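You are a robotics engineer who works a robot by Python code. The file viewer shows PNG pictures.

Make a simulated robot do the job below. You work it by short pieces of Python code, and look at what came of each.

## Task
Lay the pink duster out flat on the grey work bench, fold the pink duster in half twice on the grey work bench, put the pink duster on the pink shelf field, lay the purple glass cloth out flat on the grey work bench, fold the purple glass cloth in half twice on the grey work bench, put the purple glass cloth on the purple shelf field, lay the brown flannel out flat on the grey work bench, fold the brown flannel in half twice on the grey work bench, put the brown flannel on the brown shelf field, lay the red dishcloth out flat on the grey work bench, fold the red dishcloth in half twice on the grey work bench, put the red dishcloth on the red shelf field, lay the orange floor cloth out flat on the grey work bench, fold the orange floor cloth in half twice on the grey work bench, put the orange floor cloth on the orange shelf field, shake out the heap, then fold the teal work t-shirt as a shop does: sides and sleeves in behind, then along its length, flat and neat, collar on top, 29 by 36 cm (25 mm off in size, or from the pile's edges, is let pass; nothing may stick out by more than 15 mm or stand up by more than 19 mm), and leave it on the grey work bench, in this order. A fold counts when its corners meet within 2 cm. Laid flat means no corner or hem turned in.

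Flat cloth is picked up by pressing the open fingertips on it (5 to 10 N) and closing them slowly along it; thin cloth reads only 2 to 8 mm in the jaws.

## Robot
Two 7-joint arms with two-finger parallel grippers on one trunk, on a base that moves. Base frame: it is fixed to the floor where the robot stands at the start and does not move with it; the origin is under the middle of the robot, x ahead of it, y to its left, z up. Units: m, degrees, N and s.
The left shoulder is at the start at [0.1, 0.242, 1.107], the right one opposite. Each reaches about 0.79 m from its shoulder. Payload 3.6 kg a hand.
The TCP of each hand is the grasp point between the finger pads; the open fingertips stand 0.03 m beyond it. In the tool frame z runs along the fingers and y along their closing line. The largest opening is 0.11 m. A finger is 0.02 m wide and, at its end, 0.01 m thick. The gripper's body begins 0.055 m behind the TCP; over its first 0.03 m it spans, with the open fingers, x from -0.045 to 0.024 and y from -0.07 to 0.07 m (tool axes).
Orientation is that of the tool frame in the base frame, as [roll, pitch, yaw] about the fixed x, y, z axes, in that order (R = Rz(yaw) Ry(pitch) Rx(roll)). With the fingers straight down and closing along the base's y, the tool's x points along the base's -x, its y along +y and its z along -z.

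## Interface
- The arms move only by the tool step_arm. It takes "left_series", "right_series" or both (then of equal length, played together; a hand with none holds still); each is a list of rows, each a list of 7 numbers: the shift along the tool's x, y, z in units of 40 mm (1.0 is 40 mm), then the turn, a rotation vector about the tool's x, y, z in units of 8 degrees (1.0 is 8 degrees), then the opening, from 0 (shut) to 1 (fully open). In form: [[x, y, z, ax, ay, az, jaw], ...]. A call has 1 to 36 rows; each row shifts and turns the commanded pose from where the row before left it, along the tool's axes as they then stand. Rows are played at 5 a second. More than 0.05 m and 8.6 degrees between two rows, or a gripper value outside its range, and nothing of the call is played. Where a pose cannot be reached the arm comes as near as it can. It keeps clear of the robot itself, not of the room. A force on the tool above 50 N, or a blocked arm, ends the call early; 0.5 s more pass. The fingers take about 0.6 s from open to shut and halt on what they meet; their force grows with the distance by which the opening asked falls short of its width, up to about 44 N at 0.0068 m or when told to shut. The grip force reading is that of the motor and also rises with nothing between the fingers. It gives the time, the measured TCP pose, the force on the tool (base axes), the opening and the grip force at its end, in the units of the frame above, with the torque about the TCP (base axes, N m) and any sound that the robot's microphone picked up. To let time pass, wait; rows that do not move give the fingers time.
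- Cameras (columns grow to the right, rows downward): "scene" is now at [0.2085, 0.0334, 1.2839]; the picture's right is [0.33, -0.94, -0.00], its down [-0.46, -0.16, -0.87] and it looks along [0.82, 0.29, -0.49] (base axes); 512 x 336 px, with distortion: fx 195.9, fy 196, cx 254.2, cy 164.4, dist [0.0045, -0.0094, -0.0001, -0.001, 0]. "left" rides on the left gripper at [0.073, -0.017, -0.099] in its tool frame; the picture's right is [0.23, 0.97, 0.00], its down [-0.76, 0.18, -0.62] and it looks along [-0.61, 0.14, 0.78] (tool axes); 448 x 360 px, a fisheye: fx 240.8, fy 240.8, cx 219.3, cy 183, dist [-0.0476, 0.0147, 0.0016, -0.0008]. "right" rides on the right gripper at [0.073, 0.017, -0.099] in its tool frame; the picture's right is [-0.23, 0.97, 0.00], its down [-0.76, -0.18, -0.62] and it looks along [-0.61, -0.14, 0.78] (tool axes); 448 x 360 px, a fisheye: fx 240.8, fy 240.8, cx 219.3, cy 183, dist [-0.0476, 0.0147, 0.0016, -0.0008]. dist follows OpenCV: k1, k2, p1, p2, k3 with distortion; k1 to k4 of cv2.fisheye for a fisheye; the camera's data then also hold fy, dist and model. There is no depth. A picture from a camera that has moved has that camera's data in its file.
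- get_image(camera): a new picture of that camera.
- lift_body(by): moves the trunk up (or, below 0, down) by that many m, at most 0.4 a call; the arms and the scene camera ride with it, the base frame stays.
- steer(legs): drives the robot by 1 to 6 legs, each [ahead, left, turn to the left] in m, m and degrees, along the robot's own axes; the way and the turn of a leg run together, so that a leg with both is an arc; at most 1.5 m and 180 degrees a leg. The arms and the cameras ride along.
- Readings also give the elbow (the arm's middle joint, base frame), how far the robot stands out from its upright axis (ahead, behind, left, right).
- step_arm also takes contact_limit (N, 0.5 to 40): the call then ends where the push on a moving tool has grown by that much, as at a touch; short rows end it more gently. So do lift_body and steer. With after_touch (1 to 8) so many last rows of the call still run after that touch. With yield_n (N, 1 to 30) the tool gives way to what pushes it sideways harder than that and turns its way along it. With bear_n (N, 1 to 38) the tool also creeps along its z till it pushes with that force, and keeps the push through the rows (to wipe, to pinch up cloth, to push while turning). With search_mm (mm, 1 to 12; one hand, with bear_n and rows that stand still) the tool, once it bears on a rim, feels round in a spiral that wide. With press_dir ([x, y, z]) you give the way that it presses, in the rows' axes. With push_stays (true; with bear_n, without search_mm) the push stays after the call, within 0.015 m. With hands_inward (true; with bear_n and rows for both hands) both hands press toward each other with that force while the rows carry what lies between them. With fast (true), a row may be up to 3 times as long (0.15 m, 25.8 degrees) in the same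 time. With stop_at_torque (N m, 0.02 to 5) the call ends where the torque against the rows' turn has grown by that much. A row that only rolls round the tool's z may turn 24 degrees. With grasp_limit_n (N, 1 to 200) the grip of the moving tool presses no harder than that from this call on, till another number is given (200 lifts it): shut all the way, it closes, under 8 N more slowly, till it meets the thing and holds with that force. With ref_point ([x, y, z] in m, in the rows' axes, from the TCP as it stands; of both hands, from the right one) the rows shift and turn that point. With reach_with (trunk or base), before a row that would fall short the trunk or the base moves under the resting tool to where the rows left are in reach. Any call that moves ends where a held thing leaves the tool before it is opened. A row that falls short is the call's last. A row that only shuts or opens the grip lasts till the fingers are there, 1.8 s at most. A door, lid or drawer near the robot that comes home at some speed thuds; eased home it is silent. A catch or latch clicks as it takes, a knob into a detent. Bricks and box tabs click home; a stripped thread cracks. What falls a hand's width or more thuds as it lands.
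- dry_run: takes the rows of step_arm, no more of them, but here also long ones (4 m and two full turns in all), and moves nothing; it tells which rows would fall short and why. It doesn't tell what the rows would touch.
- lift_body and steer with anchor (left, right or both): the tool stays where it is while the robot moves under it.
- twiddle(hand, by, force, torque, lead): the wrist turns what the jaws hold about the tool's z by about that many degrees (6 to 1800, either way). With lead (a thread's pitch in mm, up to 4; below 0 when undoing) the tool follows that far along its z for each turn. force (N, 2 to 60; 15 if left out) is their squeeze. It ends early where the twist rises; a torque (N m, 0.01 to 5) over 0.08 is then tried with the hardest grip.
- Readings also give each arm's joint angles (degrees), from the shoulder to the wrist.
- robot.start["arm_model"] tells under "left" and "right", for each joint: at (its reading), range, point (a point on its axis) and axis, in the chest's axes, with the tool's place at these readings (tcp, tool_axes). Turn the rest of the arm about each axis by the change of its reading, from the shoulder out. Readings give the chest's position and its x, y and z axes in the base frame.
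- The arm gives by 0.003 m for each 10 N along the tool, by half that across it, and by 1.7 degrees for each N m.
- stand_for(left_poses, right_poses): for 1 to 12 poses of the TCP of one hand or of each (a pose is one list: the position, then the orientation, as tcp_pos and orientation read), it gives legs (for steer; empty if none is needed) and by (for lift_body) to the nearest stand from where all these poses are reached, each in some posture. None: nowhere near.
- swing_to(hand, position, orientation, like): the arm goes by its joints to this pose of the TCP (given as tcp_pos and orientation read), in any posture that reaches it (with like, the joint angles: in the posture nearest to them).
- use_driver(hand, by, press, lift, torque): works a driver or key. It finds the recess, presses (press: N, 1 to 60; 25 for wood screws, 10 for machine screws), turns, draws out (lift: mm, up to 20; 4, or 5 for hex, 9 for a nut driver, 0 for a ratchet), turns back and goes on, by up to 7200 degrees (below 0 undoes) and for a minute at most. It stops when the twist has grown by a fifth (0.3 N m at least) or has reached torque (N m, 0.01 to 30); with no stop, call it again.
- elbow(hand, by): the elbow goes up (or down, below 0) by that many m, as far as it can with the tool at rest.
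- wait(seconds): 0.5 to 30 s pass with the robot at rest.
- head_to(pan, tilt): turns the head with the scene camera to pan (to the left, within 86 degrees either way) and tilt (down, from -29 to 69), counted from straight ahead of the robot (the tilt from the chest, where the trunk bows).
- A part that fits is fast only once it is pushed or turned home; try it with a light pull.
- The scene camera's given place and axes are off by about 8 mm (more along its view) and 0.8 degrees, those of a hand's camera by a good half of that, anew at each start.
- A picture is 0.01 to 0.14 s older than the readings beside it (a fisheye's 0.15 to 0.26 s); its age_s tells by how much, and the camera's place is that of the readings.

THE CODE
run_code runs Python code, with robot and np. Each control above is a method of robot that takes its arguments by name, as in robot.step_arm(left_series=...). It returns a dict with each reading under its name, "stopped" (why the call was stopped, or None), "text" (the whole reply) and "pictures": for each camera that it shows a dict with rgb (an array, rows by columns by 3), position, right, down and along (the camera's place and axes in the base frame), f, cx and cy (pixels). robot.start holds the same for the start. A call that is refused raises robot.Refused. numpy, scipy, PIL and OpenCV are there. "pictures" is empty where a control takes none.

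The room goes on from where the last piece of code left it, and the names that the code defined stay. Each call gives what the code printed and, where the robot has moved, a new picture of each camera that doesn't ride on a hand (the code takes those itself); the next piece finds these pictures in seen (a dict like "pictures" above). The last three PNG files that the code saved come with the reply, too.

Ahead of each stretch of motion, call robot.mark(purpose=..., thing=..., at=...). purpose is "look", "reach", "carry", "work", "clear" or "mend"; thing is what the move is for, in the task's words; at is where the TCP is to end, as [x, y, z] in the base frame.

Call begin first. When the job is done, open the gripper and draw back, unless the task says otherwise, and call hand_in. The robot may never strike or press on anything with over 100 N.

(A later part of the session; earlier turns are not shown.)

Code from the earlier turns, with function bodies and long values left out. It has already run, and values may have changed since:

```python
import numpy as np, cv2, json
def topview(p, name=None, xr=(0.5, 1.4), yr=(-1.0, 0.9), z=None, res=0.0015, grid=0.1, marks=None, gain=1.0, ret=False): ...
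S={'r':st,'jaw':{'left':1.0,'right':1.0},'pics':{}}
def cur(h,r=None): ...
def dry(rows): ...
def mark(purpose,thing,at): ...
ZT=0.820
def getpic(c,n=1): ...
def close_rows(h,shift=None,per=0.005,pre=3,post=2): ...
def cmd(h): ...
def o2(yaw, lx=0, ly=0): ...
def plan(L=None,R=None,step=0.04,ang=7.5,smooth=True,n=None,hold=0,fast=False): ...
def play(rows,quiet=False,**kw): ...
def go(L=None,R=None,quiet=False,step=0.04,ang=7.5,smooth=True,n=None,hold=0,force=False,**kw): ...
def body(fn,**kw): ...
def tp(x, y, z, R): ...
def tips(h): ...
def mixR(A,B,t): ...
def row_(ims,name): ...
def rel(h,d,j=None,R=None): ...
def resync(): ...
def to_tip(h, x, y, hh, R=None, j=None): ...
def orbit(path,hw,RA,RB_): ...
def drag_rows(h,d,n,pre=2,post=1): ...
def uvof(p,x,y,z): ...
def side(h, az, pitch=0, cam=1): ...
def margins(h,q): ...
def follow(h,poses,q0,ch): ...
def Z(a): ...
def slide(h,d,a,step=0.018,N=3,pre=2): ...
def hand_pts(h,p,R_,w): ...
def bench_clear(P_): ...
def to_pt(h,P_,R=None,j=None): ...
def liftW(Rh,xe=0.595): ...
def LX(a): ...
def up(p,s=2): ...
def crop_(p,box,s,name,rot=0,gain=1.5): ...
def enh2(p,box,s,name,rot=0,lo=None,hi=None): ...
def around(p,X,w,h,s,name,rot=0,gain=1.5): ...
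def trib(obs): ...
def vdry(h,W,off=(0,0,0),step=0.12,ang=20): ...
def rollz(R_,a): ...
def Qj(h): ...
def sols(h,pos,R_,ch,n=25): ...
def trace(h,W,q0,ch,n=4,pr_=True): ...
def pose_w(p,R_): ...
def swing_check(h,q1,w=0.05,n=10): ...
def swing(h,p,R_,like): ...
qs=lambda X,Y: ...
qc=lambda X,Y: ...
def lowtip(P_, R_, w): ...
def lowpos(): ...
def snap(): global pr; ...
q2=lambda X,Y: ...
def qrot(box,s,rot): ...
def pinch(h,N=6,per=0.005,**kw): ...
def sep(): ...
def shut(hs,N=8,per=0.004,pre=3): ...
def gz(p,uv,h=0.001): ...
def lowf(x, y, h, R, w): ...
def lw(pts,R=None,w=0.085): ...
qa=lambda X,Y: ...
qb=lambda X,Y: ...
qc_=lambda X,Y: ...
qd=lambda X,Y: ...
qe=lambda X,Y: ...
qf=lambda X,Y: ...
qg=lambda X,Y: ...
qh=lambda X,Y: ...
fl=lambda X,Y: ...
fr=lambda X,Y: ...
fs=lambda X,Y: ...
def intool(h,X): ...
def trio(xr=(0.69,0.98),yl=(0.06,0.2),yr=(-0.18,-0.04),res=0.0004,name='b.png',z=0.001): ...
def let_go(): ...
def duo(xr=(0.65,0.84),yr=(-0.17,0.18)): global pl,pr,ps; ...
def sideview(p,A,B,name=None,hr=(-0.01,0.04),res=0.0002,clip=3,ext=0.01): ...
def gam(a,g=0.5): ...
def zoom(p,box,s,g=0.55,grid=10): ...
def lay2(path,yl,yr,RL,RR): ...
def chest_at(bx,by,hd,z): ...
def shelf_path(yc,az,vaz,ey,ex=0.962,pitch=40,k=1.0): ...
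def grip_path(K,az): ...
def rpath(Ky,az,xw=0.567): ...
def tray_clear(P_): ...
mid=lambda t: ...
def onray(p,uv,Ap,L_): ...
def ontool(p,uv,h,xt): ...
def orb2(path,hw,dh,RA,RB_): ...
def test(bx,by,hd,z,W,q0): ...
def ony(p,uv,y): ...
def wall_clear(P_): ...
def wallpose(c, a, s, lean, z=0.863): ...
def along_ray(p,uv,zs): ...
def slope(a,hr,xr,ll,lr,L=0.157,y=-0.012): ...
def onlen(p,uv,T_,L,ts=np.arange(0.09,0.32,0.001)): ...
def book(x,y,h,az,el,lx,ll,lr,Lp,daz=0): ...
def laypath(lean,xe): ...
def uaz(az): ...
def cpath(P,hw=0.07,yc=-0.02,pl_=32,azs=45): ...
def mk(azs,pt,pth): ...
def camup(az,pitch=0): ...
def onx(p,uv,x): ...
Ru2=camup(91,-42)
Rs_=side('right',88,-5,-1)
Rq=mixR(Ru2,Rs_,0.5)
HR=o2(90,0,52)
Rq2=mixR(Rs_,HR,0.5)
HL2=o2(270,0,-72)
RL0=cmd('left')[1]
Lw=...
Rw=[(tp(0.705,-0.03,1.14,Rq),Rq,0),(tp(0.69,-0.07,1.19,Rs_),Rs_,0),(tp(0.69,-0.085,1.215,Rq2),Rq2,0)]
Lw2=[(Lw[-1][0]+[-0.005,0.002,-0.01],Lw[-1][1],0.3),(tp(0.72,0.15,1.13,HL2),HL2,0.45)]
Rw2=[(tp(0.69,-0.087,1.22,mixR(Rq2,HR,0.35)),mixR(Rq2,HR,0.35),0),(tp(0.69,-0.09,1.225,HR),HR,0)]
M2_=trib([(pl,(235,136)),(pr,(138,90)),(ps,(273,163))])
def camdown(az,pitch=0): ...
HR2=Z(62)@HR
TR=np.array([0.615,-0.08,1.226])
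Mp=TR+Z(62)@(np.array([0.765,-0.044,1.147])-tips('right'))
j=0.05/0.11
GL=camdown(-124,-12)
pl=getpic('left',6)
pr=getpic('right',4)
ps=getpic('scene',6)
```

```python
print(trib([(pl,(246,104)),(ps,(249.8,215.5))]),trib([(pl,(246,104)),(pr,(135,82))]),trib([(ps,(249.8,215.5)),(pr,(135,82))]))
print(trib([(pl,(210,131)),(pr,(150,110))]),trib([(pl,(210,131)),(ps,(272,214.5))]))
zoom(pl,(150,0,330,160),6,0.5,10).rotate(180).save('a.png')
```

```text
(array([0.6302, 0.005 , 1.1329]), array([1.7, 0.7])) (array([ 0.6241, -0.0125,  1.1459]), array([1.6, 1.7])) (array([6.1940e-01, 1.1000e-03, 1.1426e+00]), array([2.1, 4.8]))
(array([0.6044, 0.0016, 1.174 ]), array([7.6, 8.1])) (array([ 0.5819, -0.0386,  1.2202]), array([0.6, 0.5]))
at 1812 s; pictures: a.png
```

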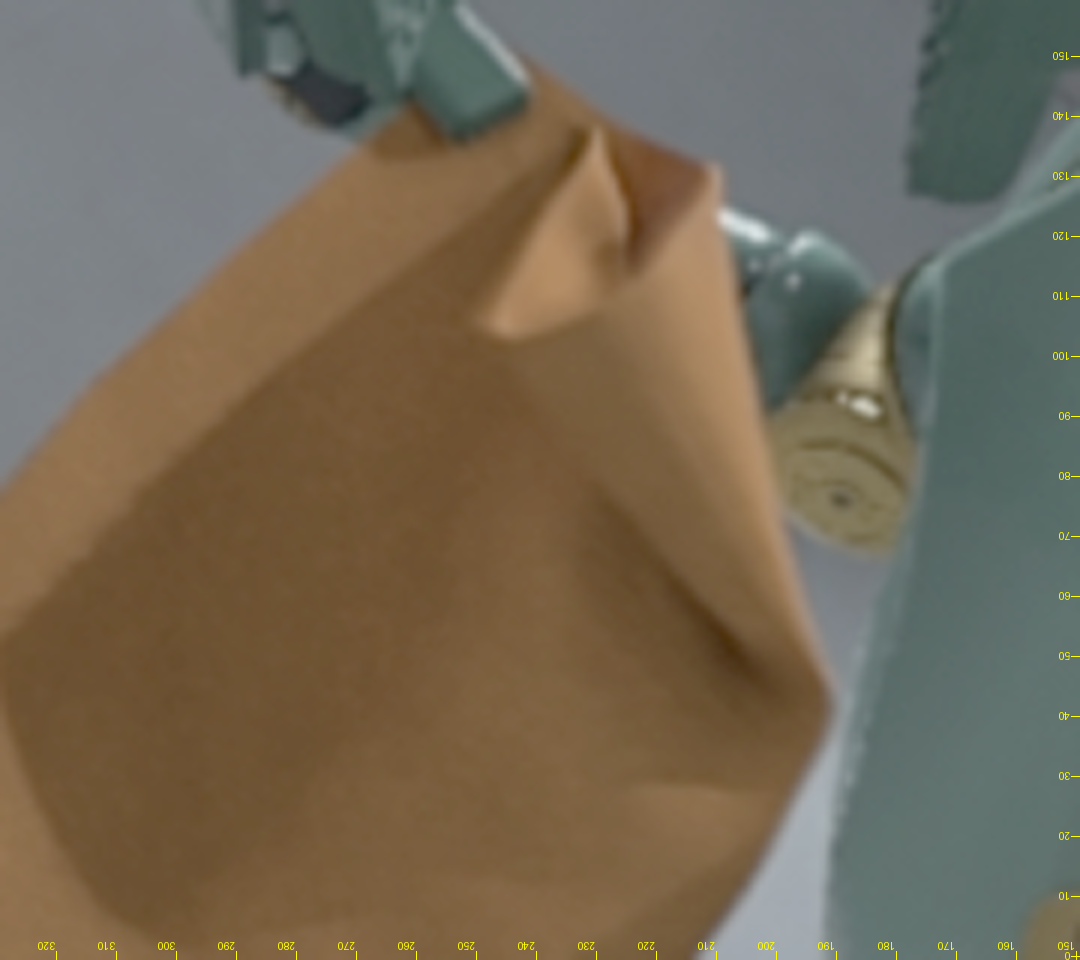

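```python
Mp=np.array([0.624,0.0,1.138]); GL=camdown(-134,-14); j=0.046/0.11
go(L=[to_pt('left',Mp-0.035*GL[:,2]+[-0.004,0.003,-0.004],GL,j),to_pt('left',Mp+0.002*GL[:,2]+[-0.004,0.003,-0.005],GL,j)],step=0.015,ang=5,hold=2)
pl=getpic('left',6); pr=getpic('right',4); ps=getpic('scene',6)
zoom(pl,(130,50,310,230),5,0.5,10).rotate(180).save('a.png'); zoom(pr,(90,20,230,160),7,0.5,10).rotate(180).save('b.png'); zoom(ps,(215,175,310,270),10,0.7,10).save('c.png'); print(tips('left'),tips('right'))
```

```text
t 1813.4 stopped: None
  left [0.6381 0.0226 1.1255] [  45.3   75.9 -179.3] F [0.8 0.3 0.4] w 0.0462 g 0.1 q [48, 26, -69, 72, -62, 116, 39]
  right [ 0.6339 -0.0921  1.2459] [152.1  52.   -0.4] F [-0.5 -0.3  0. ] w 0.0028 g 40.6 q [116, 24, -123, 94, -43, 95, 42]
  base [ 0.293 -0.028] -0.7 chest [ 0.307 -0.029  1.359] bow 2.2 trunk [-0.472, 0.291]
[0.61791902 0.001674   1.1328079 ] [ 0.61307884 -0.0808373   1.22743061]
at 1813 s; pictures: scene, a.png, b.png, c.png
```

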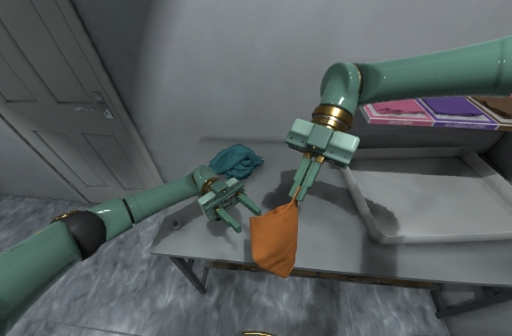

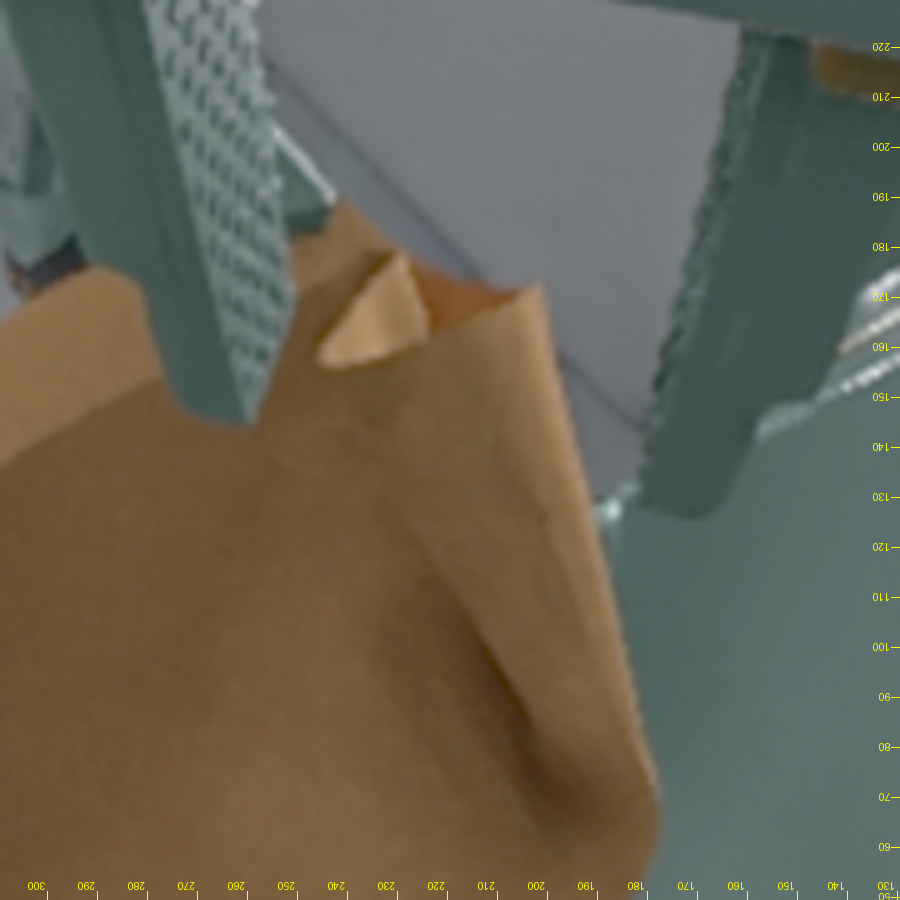

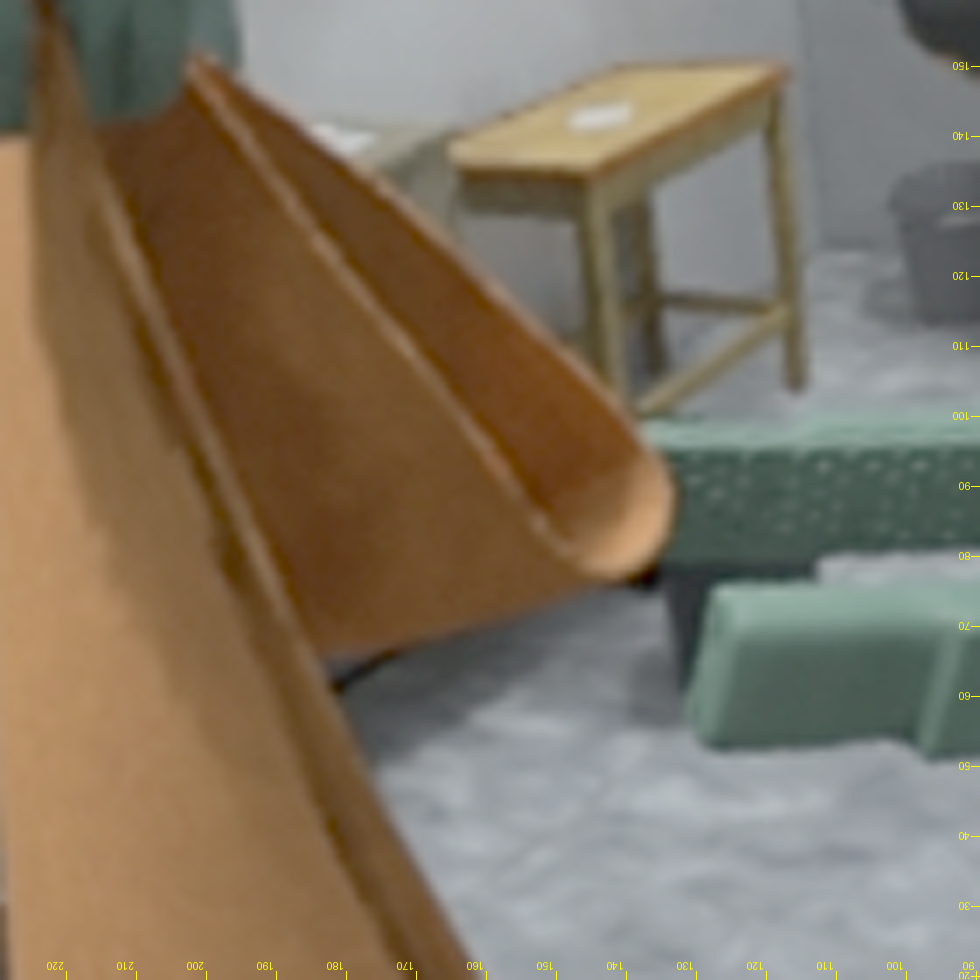

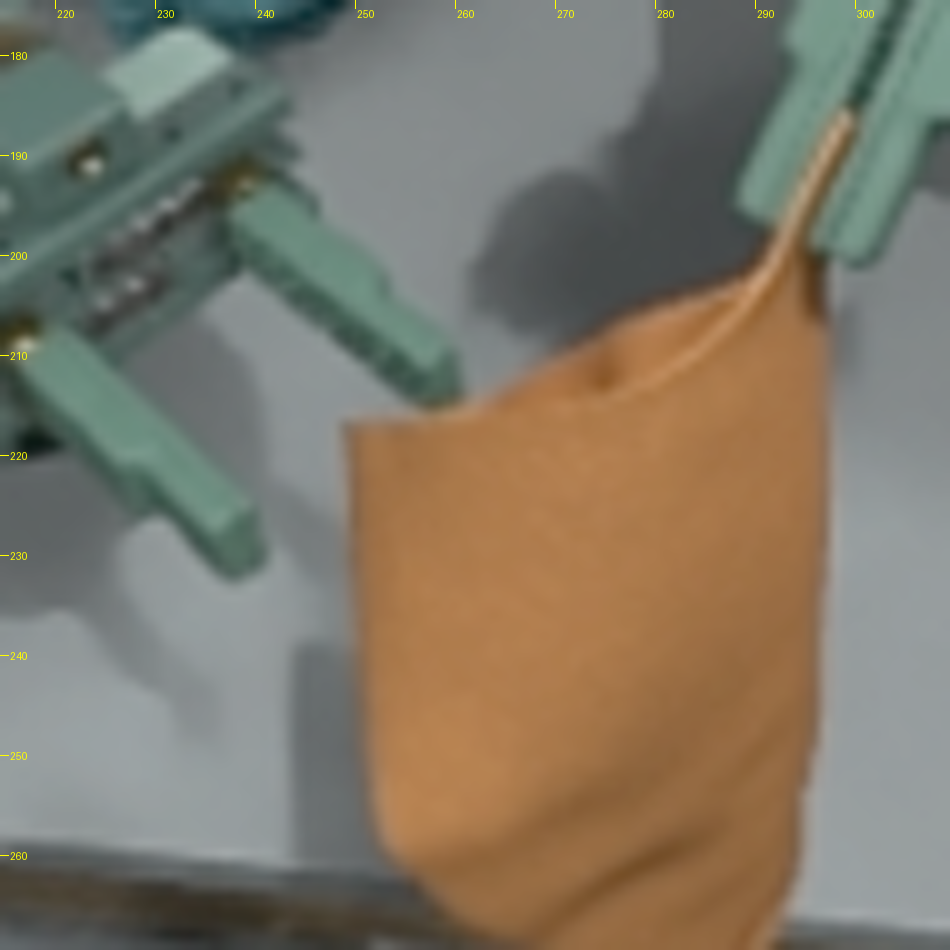

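```python
go(L=[rel('left',0.021*GL[:,2]+[-0.001,0.001,-0.001])],step=0.012,quiet=True)
play({'left':close_rows('left',pre=0,post=3,per=0.008)})
pl0=getpic('left',4); print(sep())
HLf=o2(270,0,-62); HRf=o2(90,0,80); RL0=cmd('left')[1]; RR0=cmd('right')[1]; TL0=tips('left'); TR0=tips('right')
TL1=np.array([0.60,0.04,1.17]); TR1=np.array([0.60,-0.078,1.17])
Lw=[];Rw=[]
for t in(0.33,0.66,1):
    a=mixR(RL0,HLf,t); b=mixR(RR0,HRf,t); Lw.append((tp(*(TL0*(1-t)+TL1*t),a),a,0)); Rw.append((tp(*(TR0*(1-t)+TR1*t),b),b,0))
go(L=Lw,R=Rw,step=0.02,ang=6,hold=4)
pl=getpic('left',6); pr=getpic('right',4); ps=getpic('scene',6)
row_([zoom(pl0,(160,70,290,220),4,0.5,10).rotate(180),zoom(pl,(140,0,300,200),3,0.5,20).rotate(180),zoom(pr,(140,0,300,200),3,0.5,20).rotate(180)],'a.png'); zoom(ps,(190,175,340,310),7,0.7,10).save('c.png'); print(sep())
```

```text
t 1821.6 stopped: None
  left [0.6226 0.0098 1.1289] [  44.8   75.8 -178.9] F [-0.   0.6  0.9] w 0.0022 g 43.9 q [46, 27, -68, 76, -60, 111, 43]
  right [ 0.6339 -0.0922  1.2459] [152.1  52.   -0.4] F [0.1 0.9 0.4] w 0.0028 g 40.9 q [116, 24, -123, 94, -43, 95, 42]
  base [ 0.293 -0.028] -0.7 chest [ 0.307 -0.029  1.359] bow 2.2 trunk [-0.472, 0.291]
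0.11537022921636014
t 1824.9 stopped: None
  left [0.5978 0.0659 1.185 ] [-90.   62.3  -0.2] F [-0.7  0.3 -0.5] w 0.0022 g 44.1 q [52, 66, -65, 135, -84, 44, 126]
  right [ 0.5978 -0.1075  1.1772] [90.9 79.9 -1.2] F [ 0.8 -0.  -0.6] w 0.0028 g 40.7 q [83, 63, -113, 129, -2, 24, 51]
  base [ 0.293 -0.028] -0.7 chest [ 0.307 -0.029  1.359] bow 2.2 trunk [-0.472, 0.291]
0.11727900557285159
at 1825 s; pictures: scene, a.png, c.png
```

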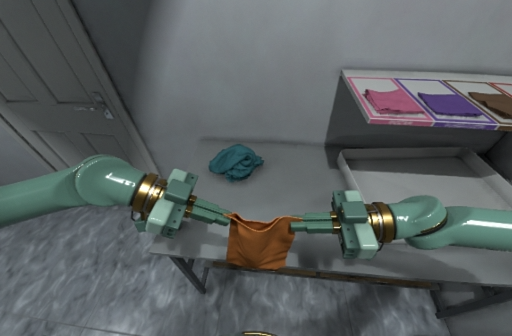

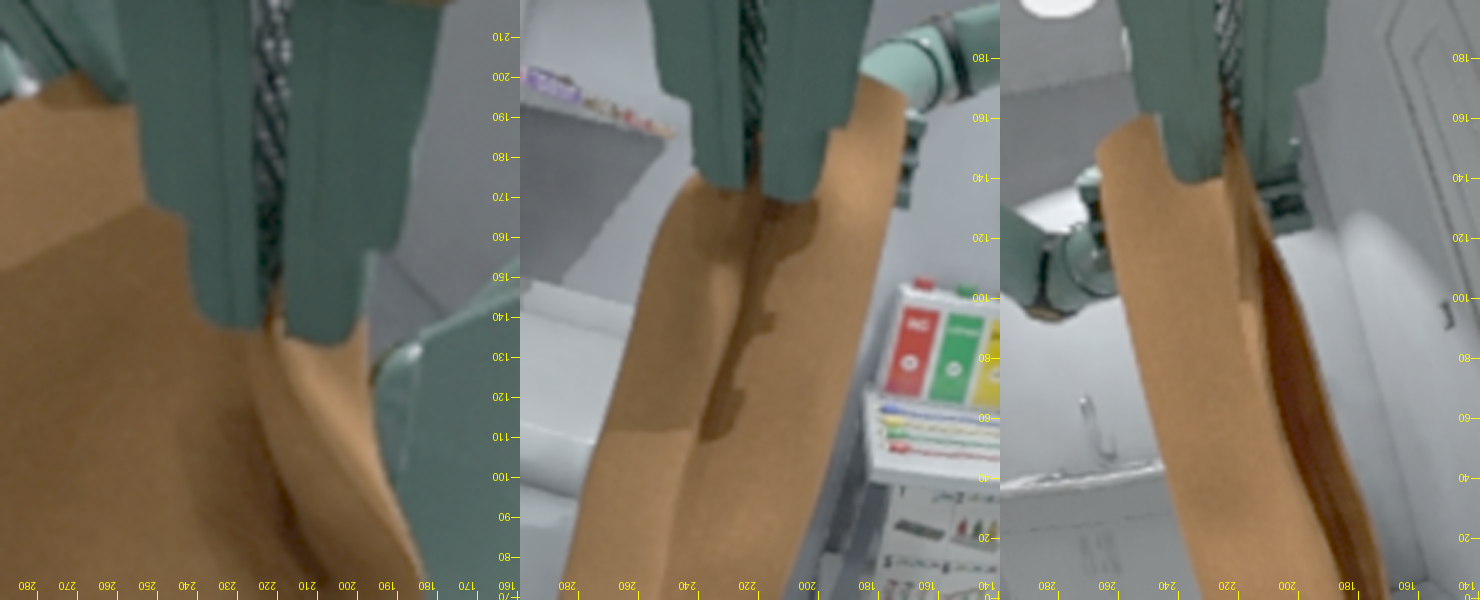

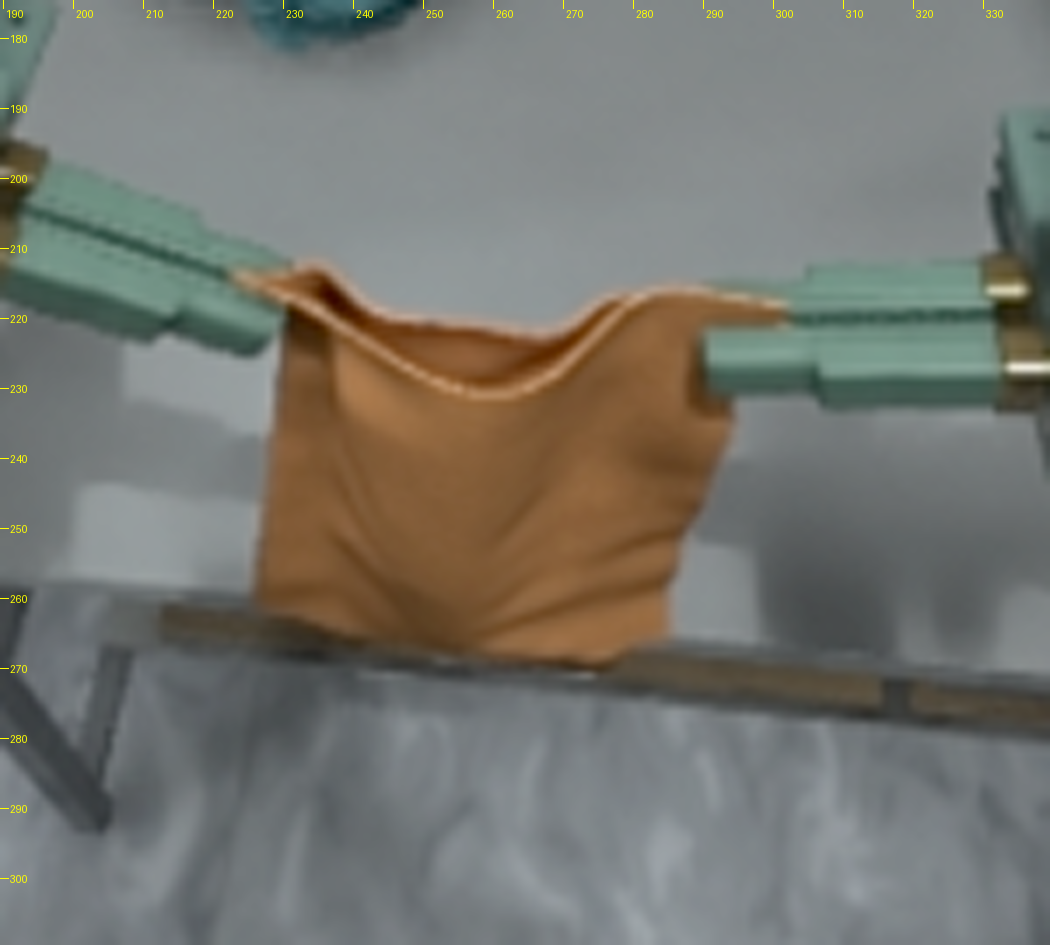

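```python
go(L=[rel('left',(-0.03,0.006,0))],R=[rel('right',(-0.03,-0.006,-0.002))],step=0.015,hold=2)
print(S['r']['left_mean force'],S['r']['right_mean force'],sep())
pl=getpic('left',4); pr=getpic('right',4); ps=getpic('scene',6)
row_([zoom(pl,(140,0,300,200),4,0.5,20).rotate(180),zoom(pr,(140,0,300,200),4,0.5,20).rotate(180)],'a.png'); zoom(ps,(190,195,340,310),7,0.7,10).save('c.png')
```

```text
t 1826.7 stopped: None
  left [0.5678 0.0744 1.1851] [-89.8  62.2  -0.3] F [-0.1 -0.9 -0.3] w 0.0022 g 43.9 q [50, 71, -65, 141, -85, 41, 128]
  right [ 0.5678 -0.1128  1.1753] [91.  79.9 -1.2] F [0.3 1.2 1.2] w 0.0028 g 40.3 q [82, 67, -114, 135, -3, 21, 50]
  base [ 0.293 -0.028] -0.7 chest [ 0.307 -0.029  1.359] bow 2.2 trunk [-0.472, 0.291]
[0.59, -0.65, -0.25] [-0.41, 0.52, 0.11] 0.13114418596168748
at 1828 s; pictures: scene, a.png, c.png
```

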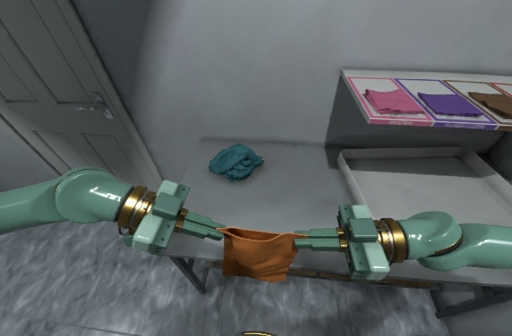

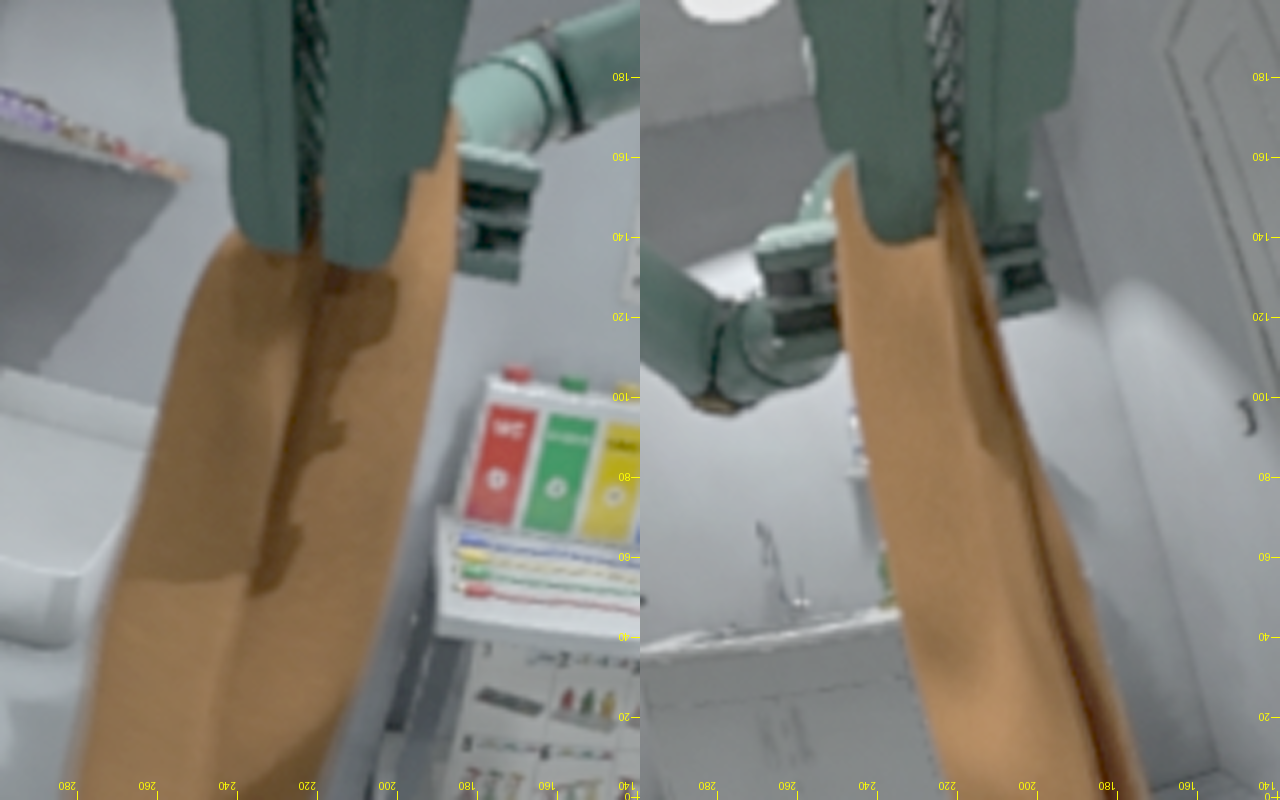

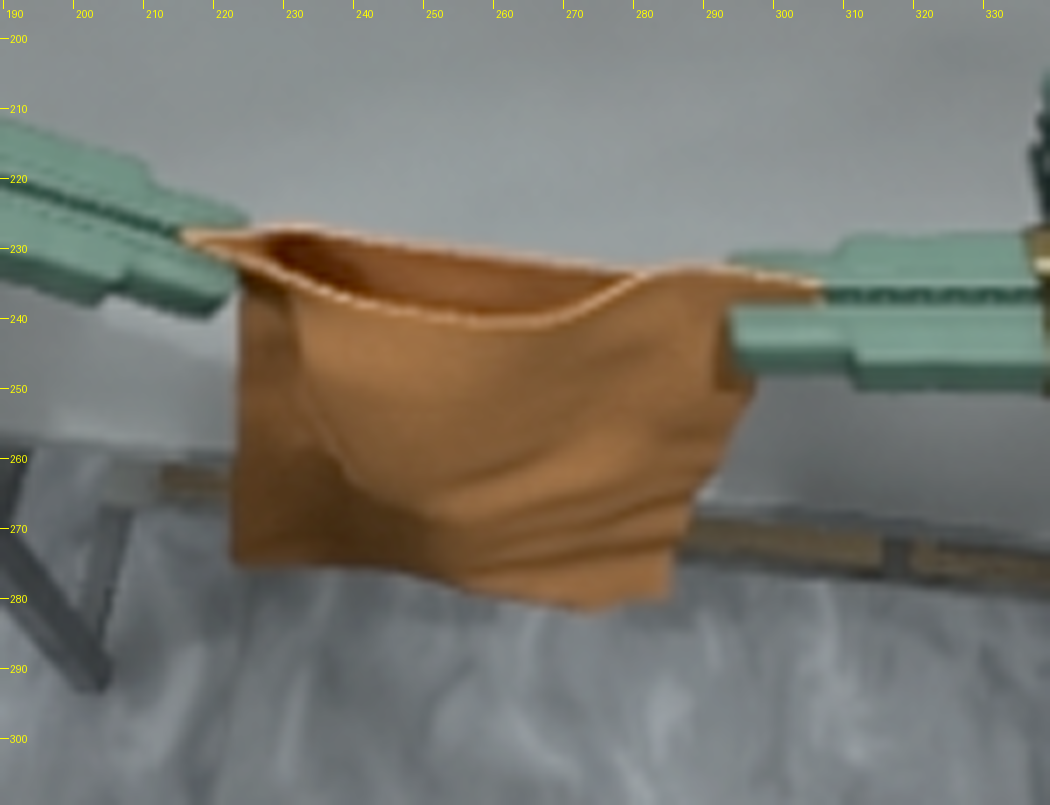

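```python
mark('work','orange floor cloth',(0.82,0.07,0.93))
body('lift_body',by=-0.12)
SEP=0.130; YC=-0.018
EL=side('left',-64,38,1); ER=side('right',80,38,-1)
def cfold(P,dx=(0,0),dy=(0,0)):
    L=[];R=[]
    for x,h,t in P:
        a=mixR(HLf,EL,t); b=mixR(HRf,ER,t)
        L.append((tp(x+dx[0],YC+SEP/2+dy[0],ZT+h,a),a,0)); R.append((tp(x+dx[1],YC-SEP/2+dy[1],ZT+h-0.003*(1-t),b),b,0))
    return dict(L=L,R=R)
P1=[(0.572,0.19,0),(0.585,0.15,0),(0.64,0.125,0),(0.72,0.115,0),(0.80,0.11,0.05)]
P2=[(0.825,0.11,0.1),(0.79,0.115,0.3),(0.745,0.10,0.55),(0.705,0.065,0.8),(0.68,0.03,0.95),(0.675,0.018,1)]
W=cfold(P1+P2); rows=plan(**W,step=0.03); print(len(rows['left']),dry(rows))
print([min(bench_clear(hand_pts(h,p,R_,0.0))[0] for p,R_,_ in W[k][:-1]) for h,k in(('left','L'),('right','R'))],[bench_clear(hand_pts(h,*W[k][-1][:2],0.012)) for h,k in(('left','L'),('right','R'))])
r=go(**cfold(P1),step=0.025,hold=2)
pl=getpic('left',4); pr=getpic('right',4); ps=getpic('scene',6)
row_([zoom(pl,(100,0,300,200),3.5,0.5,20).rotate(180),zoom(pr,(140,0,340,200),3.5,0.5,20).rotate(180)],'a.png')
topview(ps,'b.png',xr=(0.58,0.88),yr=(-0.16,0.13),res=0.0003,grid=0.02,gain=1.4,z=ZT+0.003); print(sep())
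```

```text
24 every row is in reach
[0.0216, 0.0212] [(0.0054, 24), (0.0054, 27)]
t 1833.1 stopped: None
  left [0.8021 0.0718 0.9434] [-97.4  60.2   6.5] F [-0.1 -0.1  0.5] w 0.0022 g 44.1 q [54, 35, -68, 70, -74, 64, 73]
  right [ 0.8004 -0.1142  0.9321] [108.5  78.3 -17.8] F [-0.2 -0.7 -0.7] w 0.0028 g 39.9 q [67, 27, -106, 54, -14, 69, 30]
  base [ 0.293 -0.028] -0.7 chest [ 0.32  -0.029  1.288] bow 4.2 trunk [-0.401, 0.362]
0.13050269032459147
at 1833 s; pictures: scene, a.png, b.png
```

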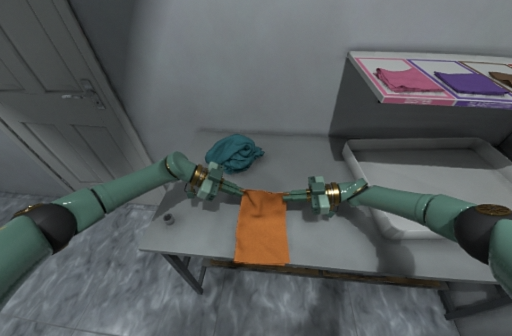

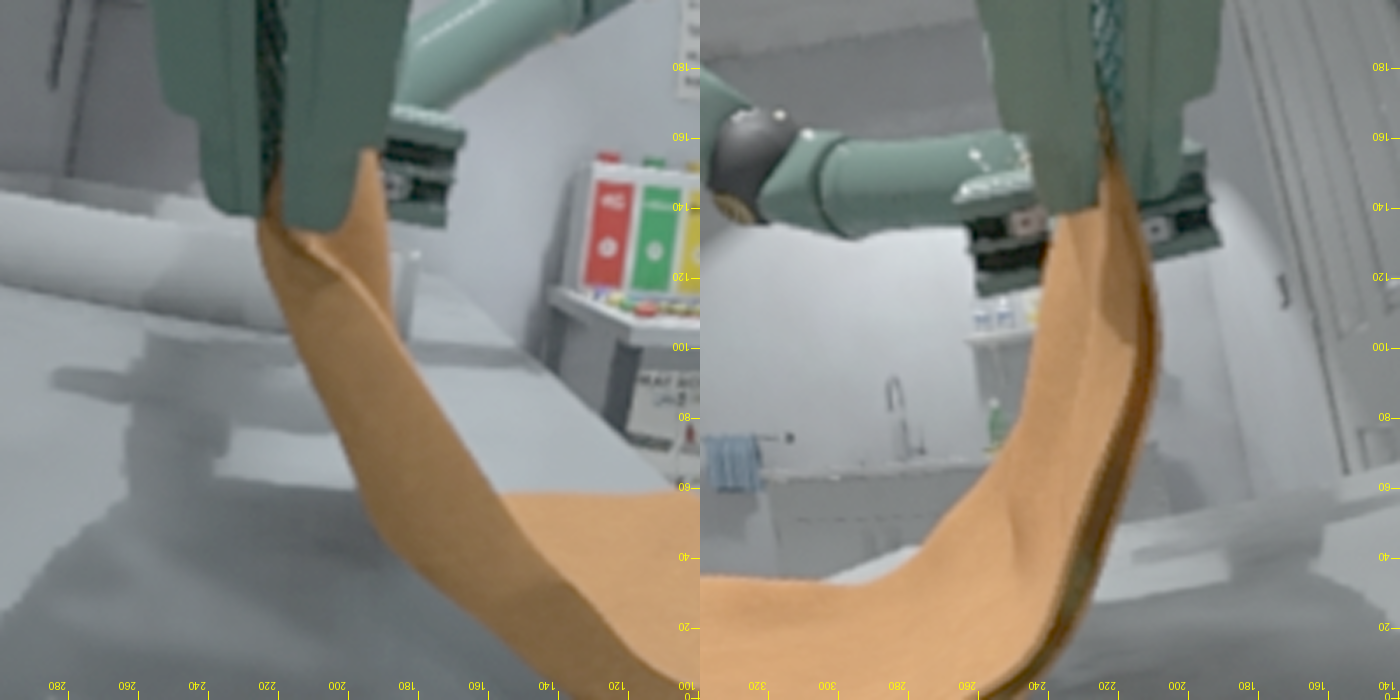

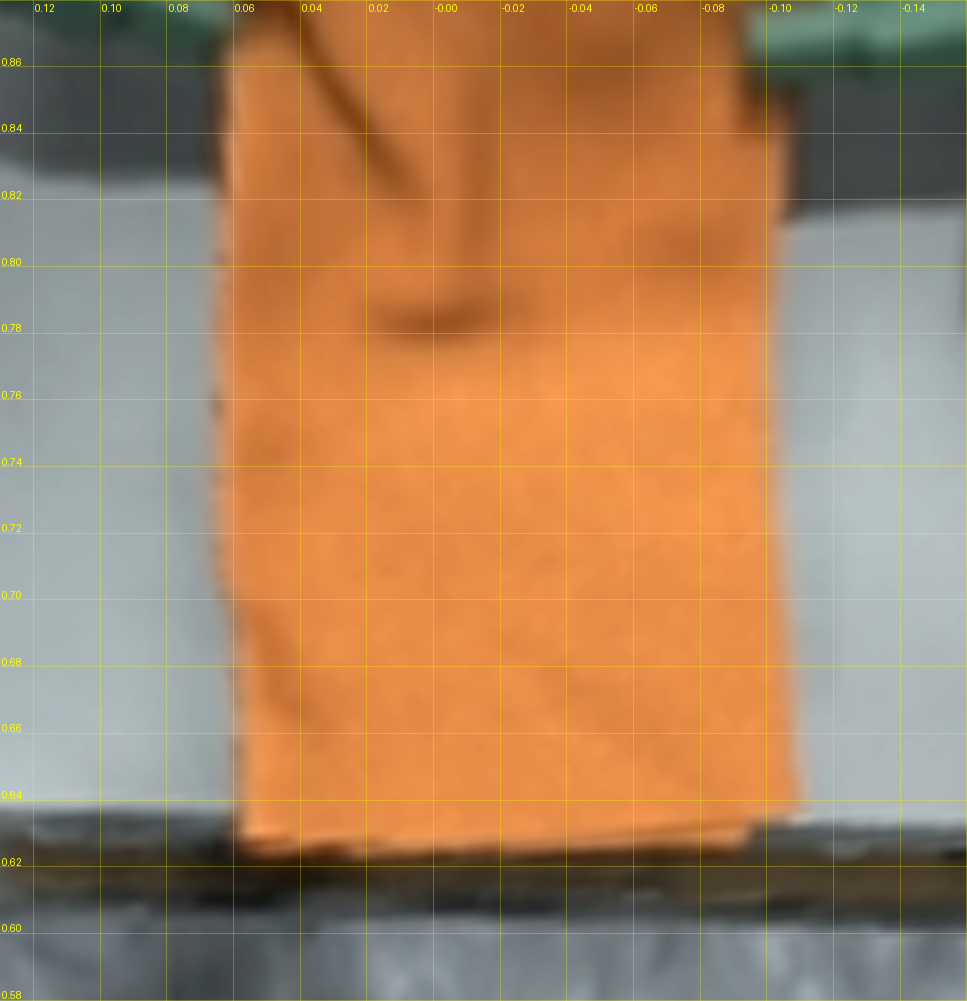

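```python
P2=[(0.829,0.11,0.1),(0.795,0.12,0.3),(0.745,0.105,0.55),(0.70,0.07,0.8),(0.68,0.045,0.95)]
r=go(**cfold(P2[:1]),step=0.012,quiet=True)
r=go(**cfold(P2[1:]),step=0.018,ang=6,hold=2)
pl=getpic('left',6); pr=getpic('right',6); ps=getpic('scene',6)
row_([zoom(pl,(110,40,290,220),4,0.5,20).rotate(90,expand=True),zoom(pr,(150,40,330,220),4,0.5,20).rotate(-90,expand=True)],'a.png')
topview(ps,'b.png',xr=(0.58,0.88),yr=(-0.16,0.13),res=0.0003,grid=0.02,gain=1.4,z=ZT+0.003); print(sep(),tips('left'),tips('right'))
```

```text
t 1837.3 stopped: None
  left [0.6738 0.0691 0.8812] [-152.8    3.8   51.5] F [-0.1 -0.  -0.5] w 0.0019 g 44.2 q [38, 51, -78, 110, -134, 24, 81]
  right [ 0.6762 -0.1062  0.881 ] [168.4   4.4 -52.7] F [ 0.2  0.7 -0.4] w 0.0028 g 40.5 q [72, 42, -118, 100, -39, 9, 5]
  base [ 0.293 -0.028] -0.7 chest [ 0.321 -0.029  1.287] bow 4.2 trunk [-0.401, 0.362]
0.13025356316811149 [0.68338449 0.04765846 0.86256562] [ 0.67965644 -0.08254137  0.86287393]
at 1837 s; pictures: scene, a.png, b.png
```

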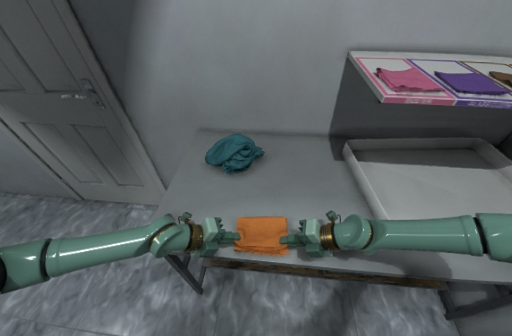

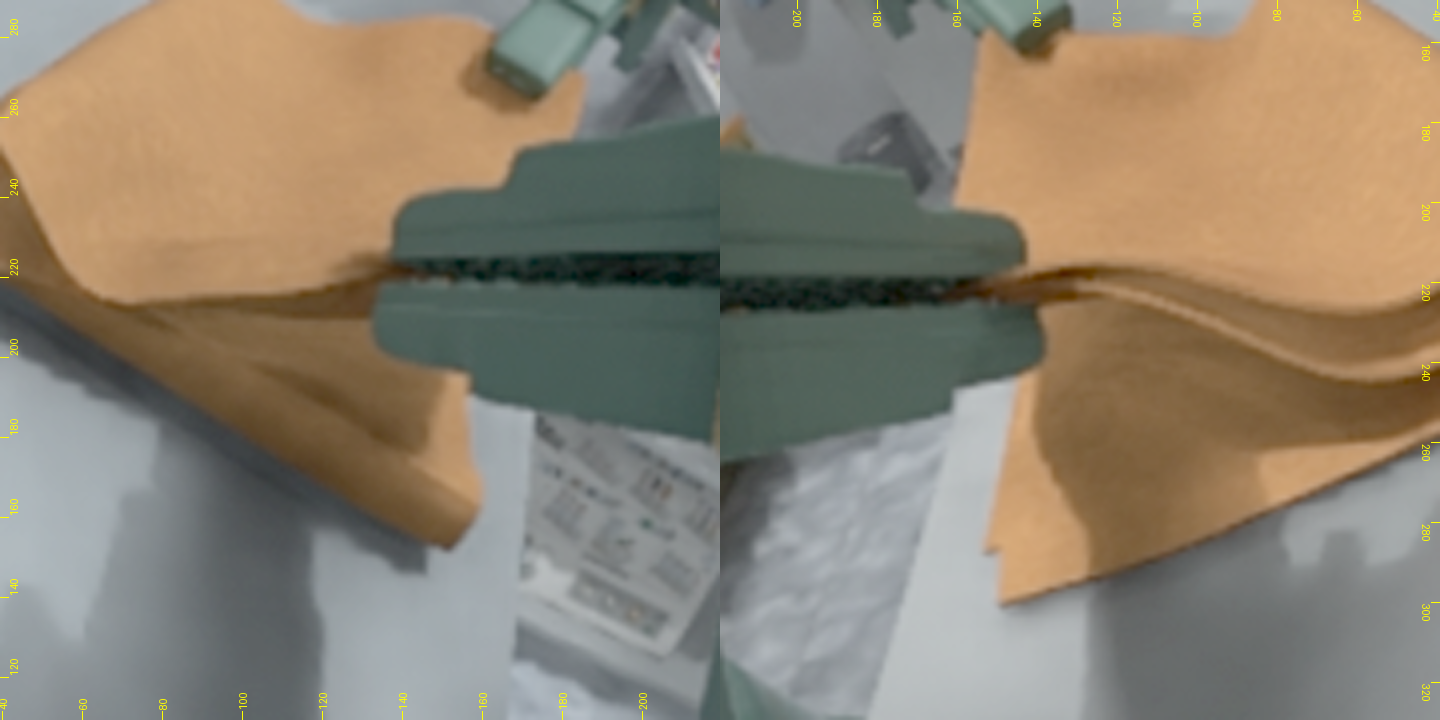

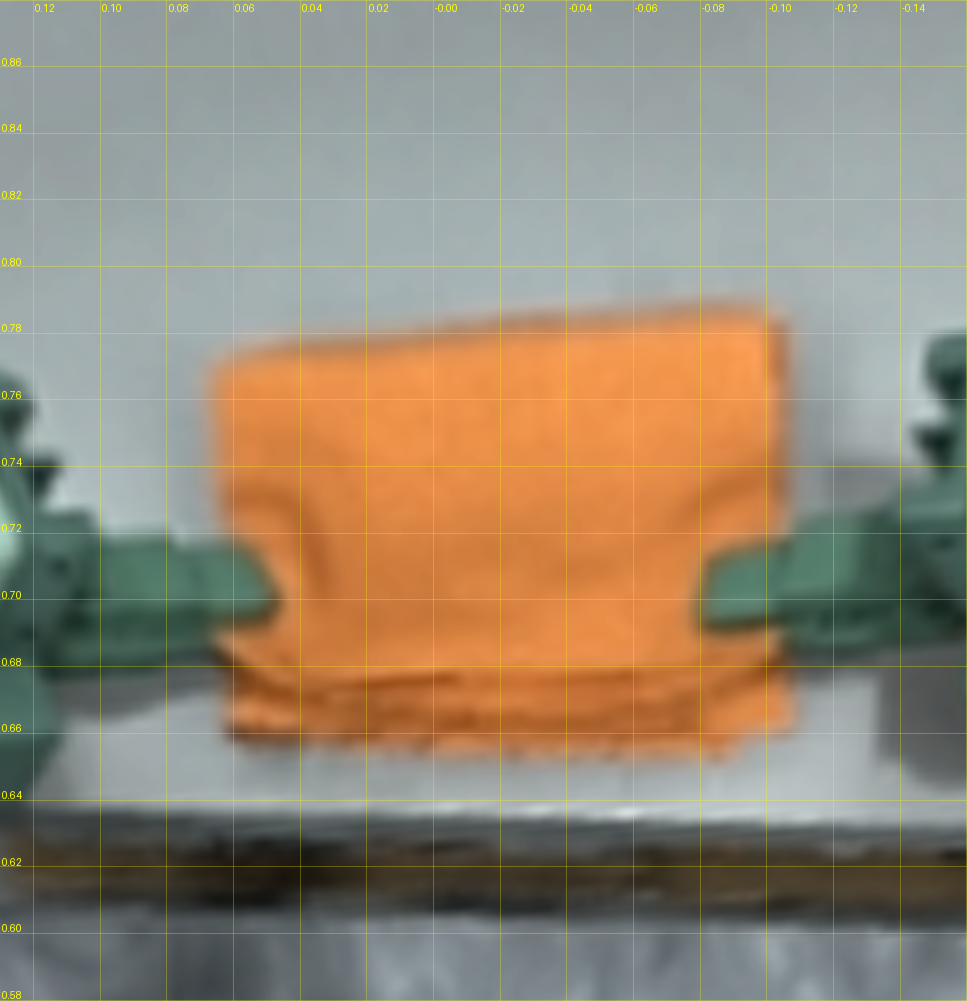

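```python
print('O1',gz(pr,(300.5,149.5),0.003),'I1',gz(pr,(287.5,153.5),0.001))
for uv in[(152.5,152),(165,160),(172,159)]: print(uv,[gz(pl,uv,h)[0].round(4) for h in(0.002,0.008,0.014,0.02)])
print(trib([(pl,(152.5,152)),(ps,uvof(ps,0.659,0.061,ZT+0.003))]))
Rr_=cur('right')[1]; print('held',tips('right')+Rr_@np.array([-0.012,0,-0.022]))
zoom(ps,(225,208,300,265),14,0.7,5).save('c.png')
```

```text
O1 [[ 0.66406475 -0.10760999  0.823     ]] I1 [[ 0.65689233 -0.09135398  0.821     ]]
(152.5, 152) [array([0.654 , 0.0501, 0.822 ]), array([0.6567, 0.0577, 0.828 ]), array([0.6594, 0.0652, 0.834 ]), array([0.6621, 0.0728, 0.84  ])]
(165, 160) [array([0.649 , 0.0315, 0.822 ]), array([0.652 , 0.0402, 0.828 ]), array([0.655 , 0.0489, 0.834 ]), array([0.658 , 0.0575, 0.84  ])]
(172, 159) [array([0.6507, 0.0236, 0.822 ]), array([0.6536, 0.0327, 0.828 ]), array([0.6565, 0.0419, 0.834 ]), array([0.6594, 0.051 , 0.84  ])]
(array([0.657 , 0.0599, 0.8294]), array([0.8, 0.2]))
held [ 0.66541915 -0.09748419  0.87708701]
at 1837 s; pictures: c.png
```

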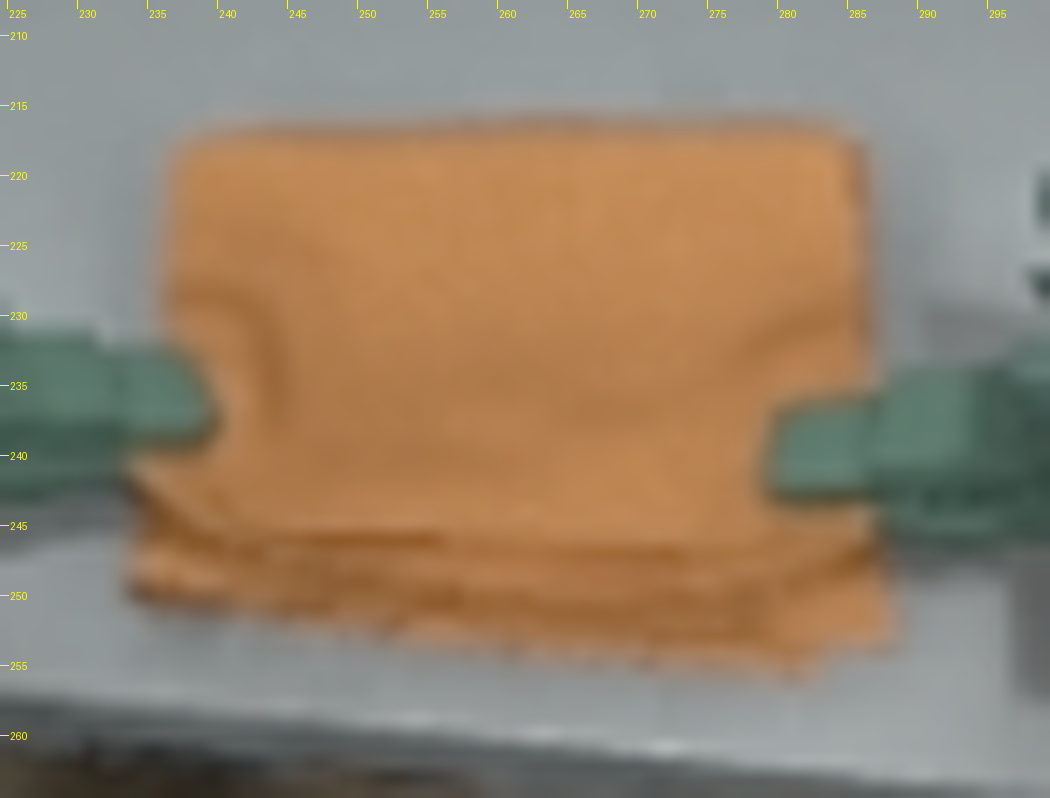

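```python
def land(xl,xr,dy,hl,hr):
    return (to_pt('left',np.array([xl,YC+SEP/2+dy,ZT+hl]),EL,0),to_pt('right',np.array([xr,YC-SEP/2+dy,ZT+hr]),ER,0))
Q=[land(0.675,0.676,-0.007,0.031,0.034),land(0.673,0.675,0.002,0.022,0.026),land(0.673,0.675,0.009,0.0145,0.018)]
r=go(L=[q[0] for q in Q],R=[q[1] for q in Q],step=0.006,hold=2)
pl=getpic('left',6); pr=getpic('right',6); ps=getpic('scene',6)
row_([zoom(pl,(130,60,290,220),4.5,0.5,20).rotate(90,expand=True),zoom(pr,(150,60,310,220),4.5,0.5,20).rotate(-90,expand=True)],'a.png')
topview(ps,'b.png',xr=(0.60,0.82),yr=(-0.16,0.13),res=0.0003,grid=0.02,gain=1.4,z=ZT+0.003); print(sep(),tips('left'),tips('right'))
```

```text
t 1839.2 stopped: None
  left [0.6612 0.0768 0.8546] [-154.2   -0.    51.8] F [ 0.9 -1.1 -0.6] w 0.0019 g 43.8 q [34, 50, -78, 107, -138, 19, 80]
  right [ 0.6711 -0.0976  0.8567] [ 1.697e+02  1.000e-01 -5.230e+01] F [ 0.7  1.1 -0.6] w 0.0028 g 40.1 q [68, 40, -117, 98, -41, 5, 3]
  base [ 0.293 -0.028] -0.7 chest [ 0.32  -0.029  1.287] bow 4.2 trunk [-0.401, 0.362]
0.12984728255477457 [0.67148136 0.05552669 0.83604775] [ 0.67527616 -0.07424463  0.83835422]
at 1839 s; pictures: scene, a.png, b.png
```

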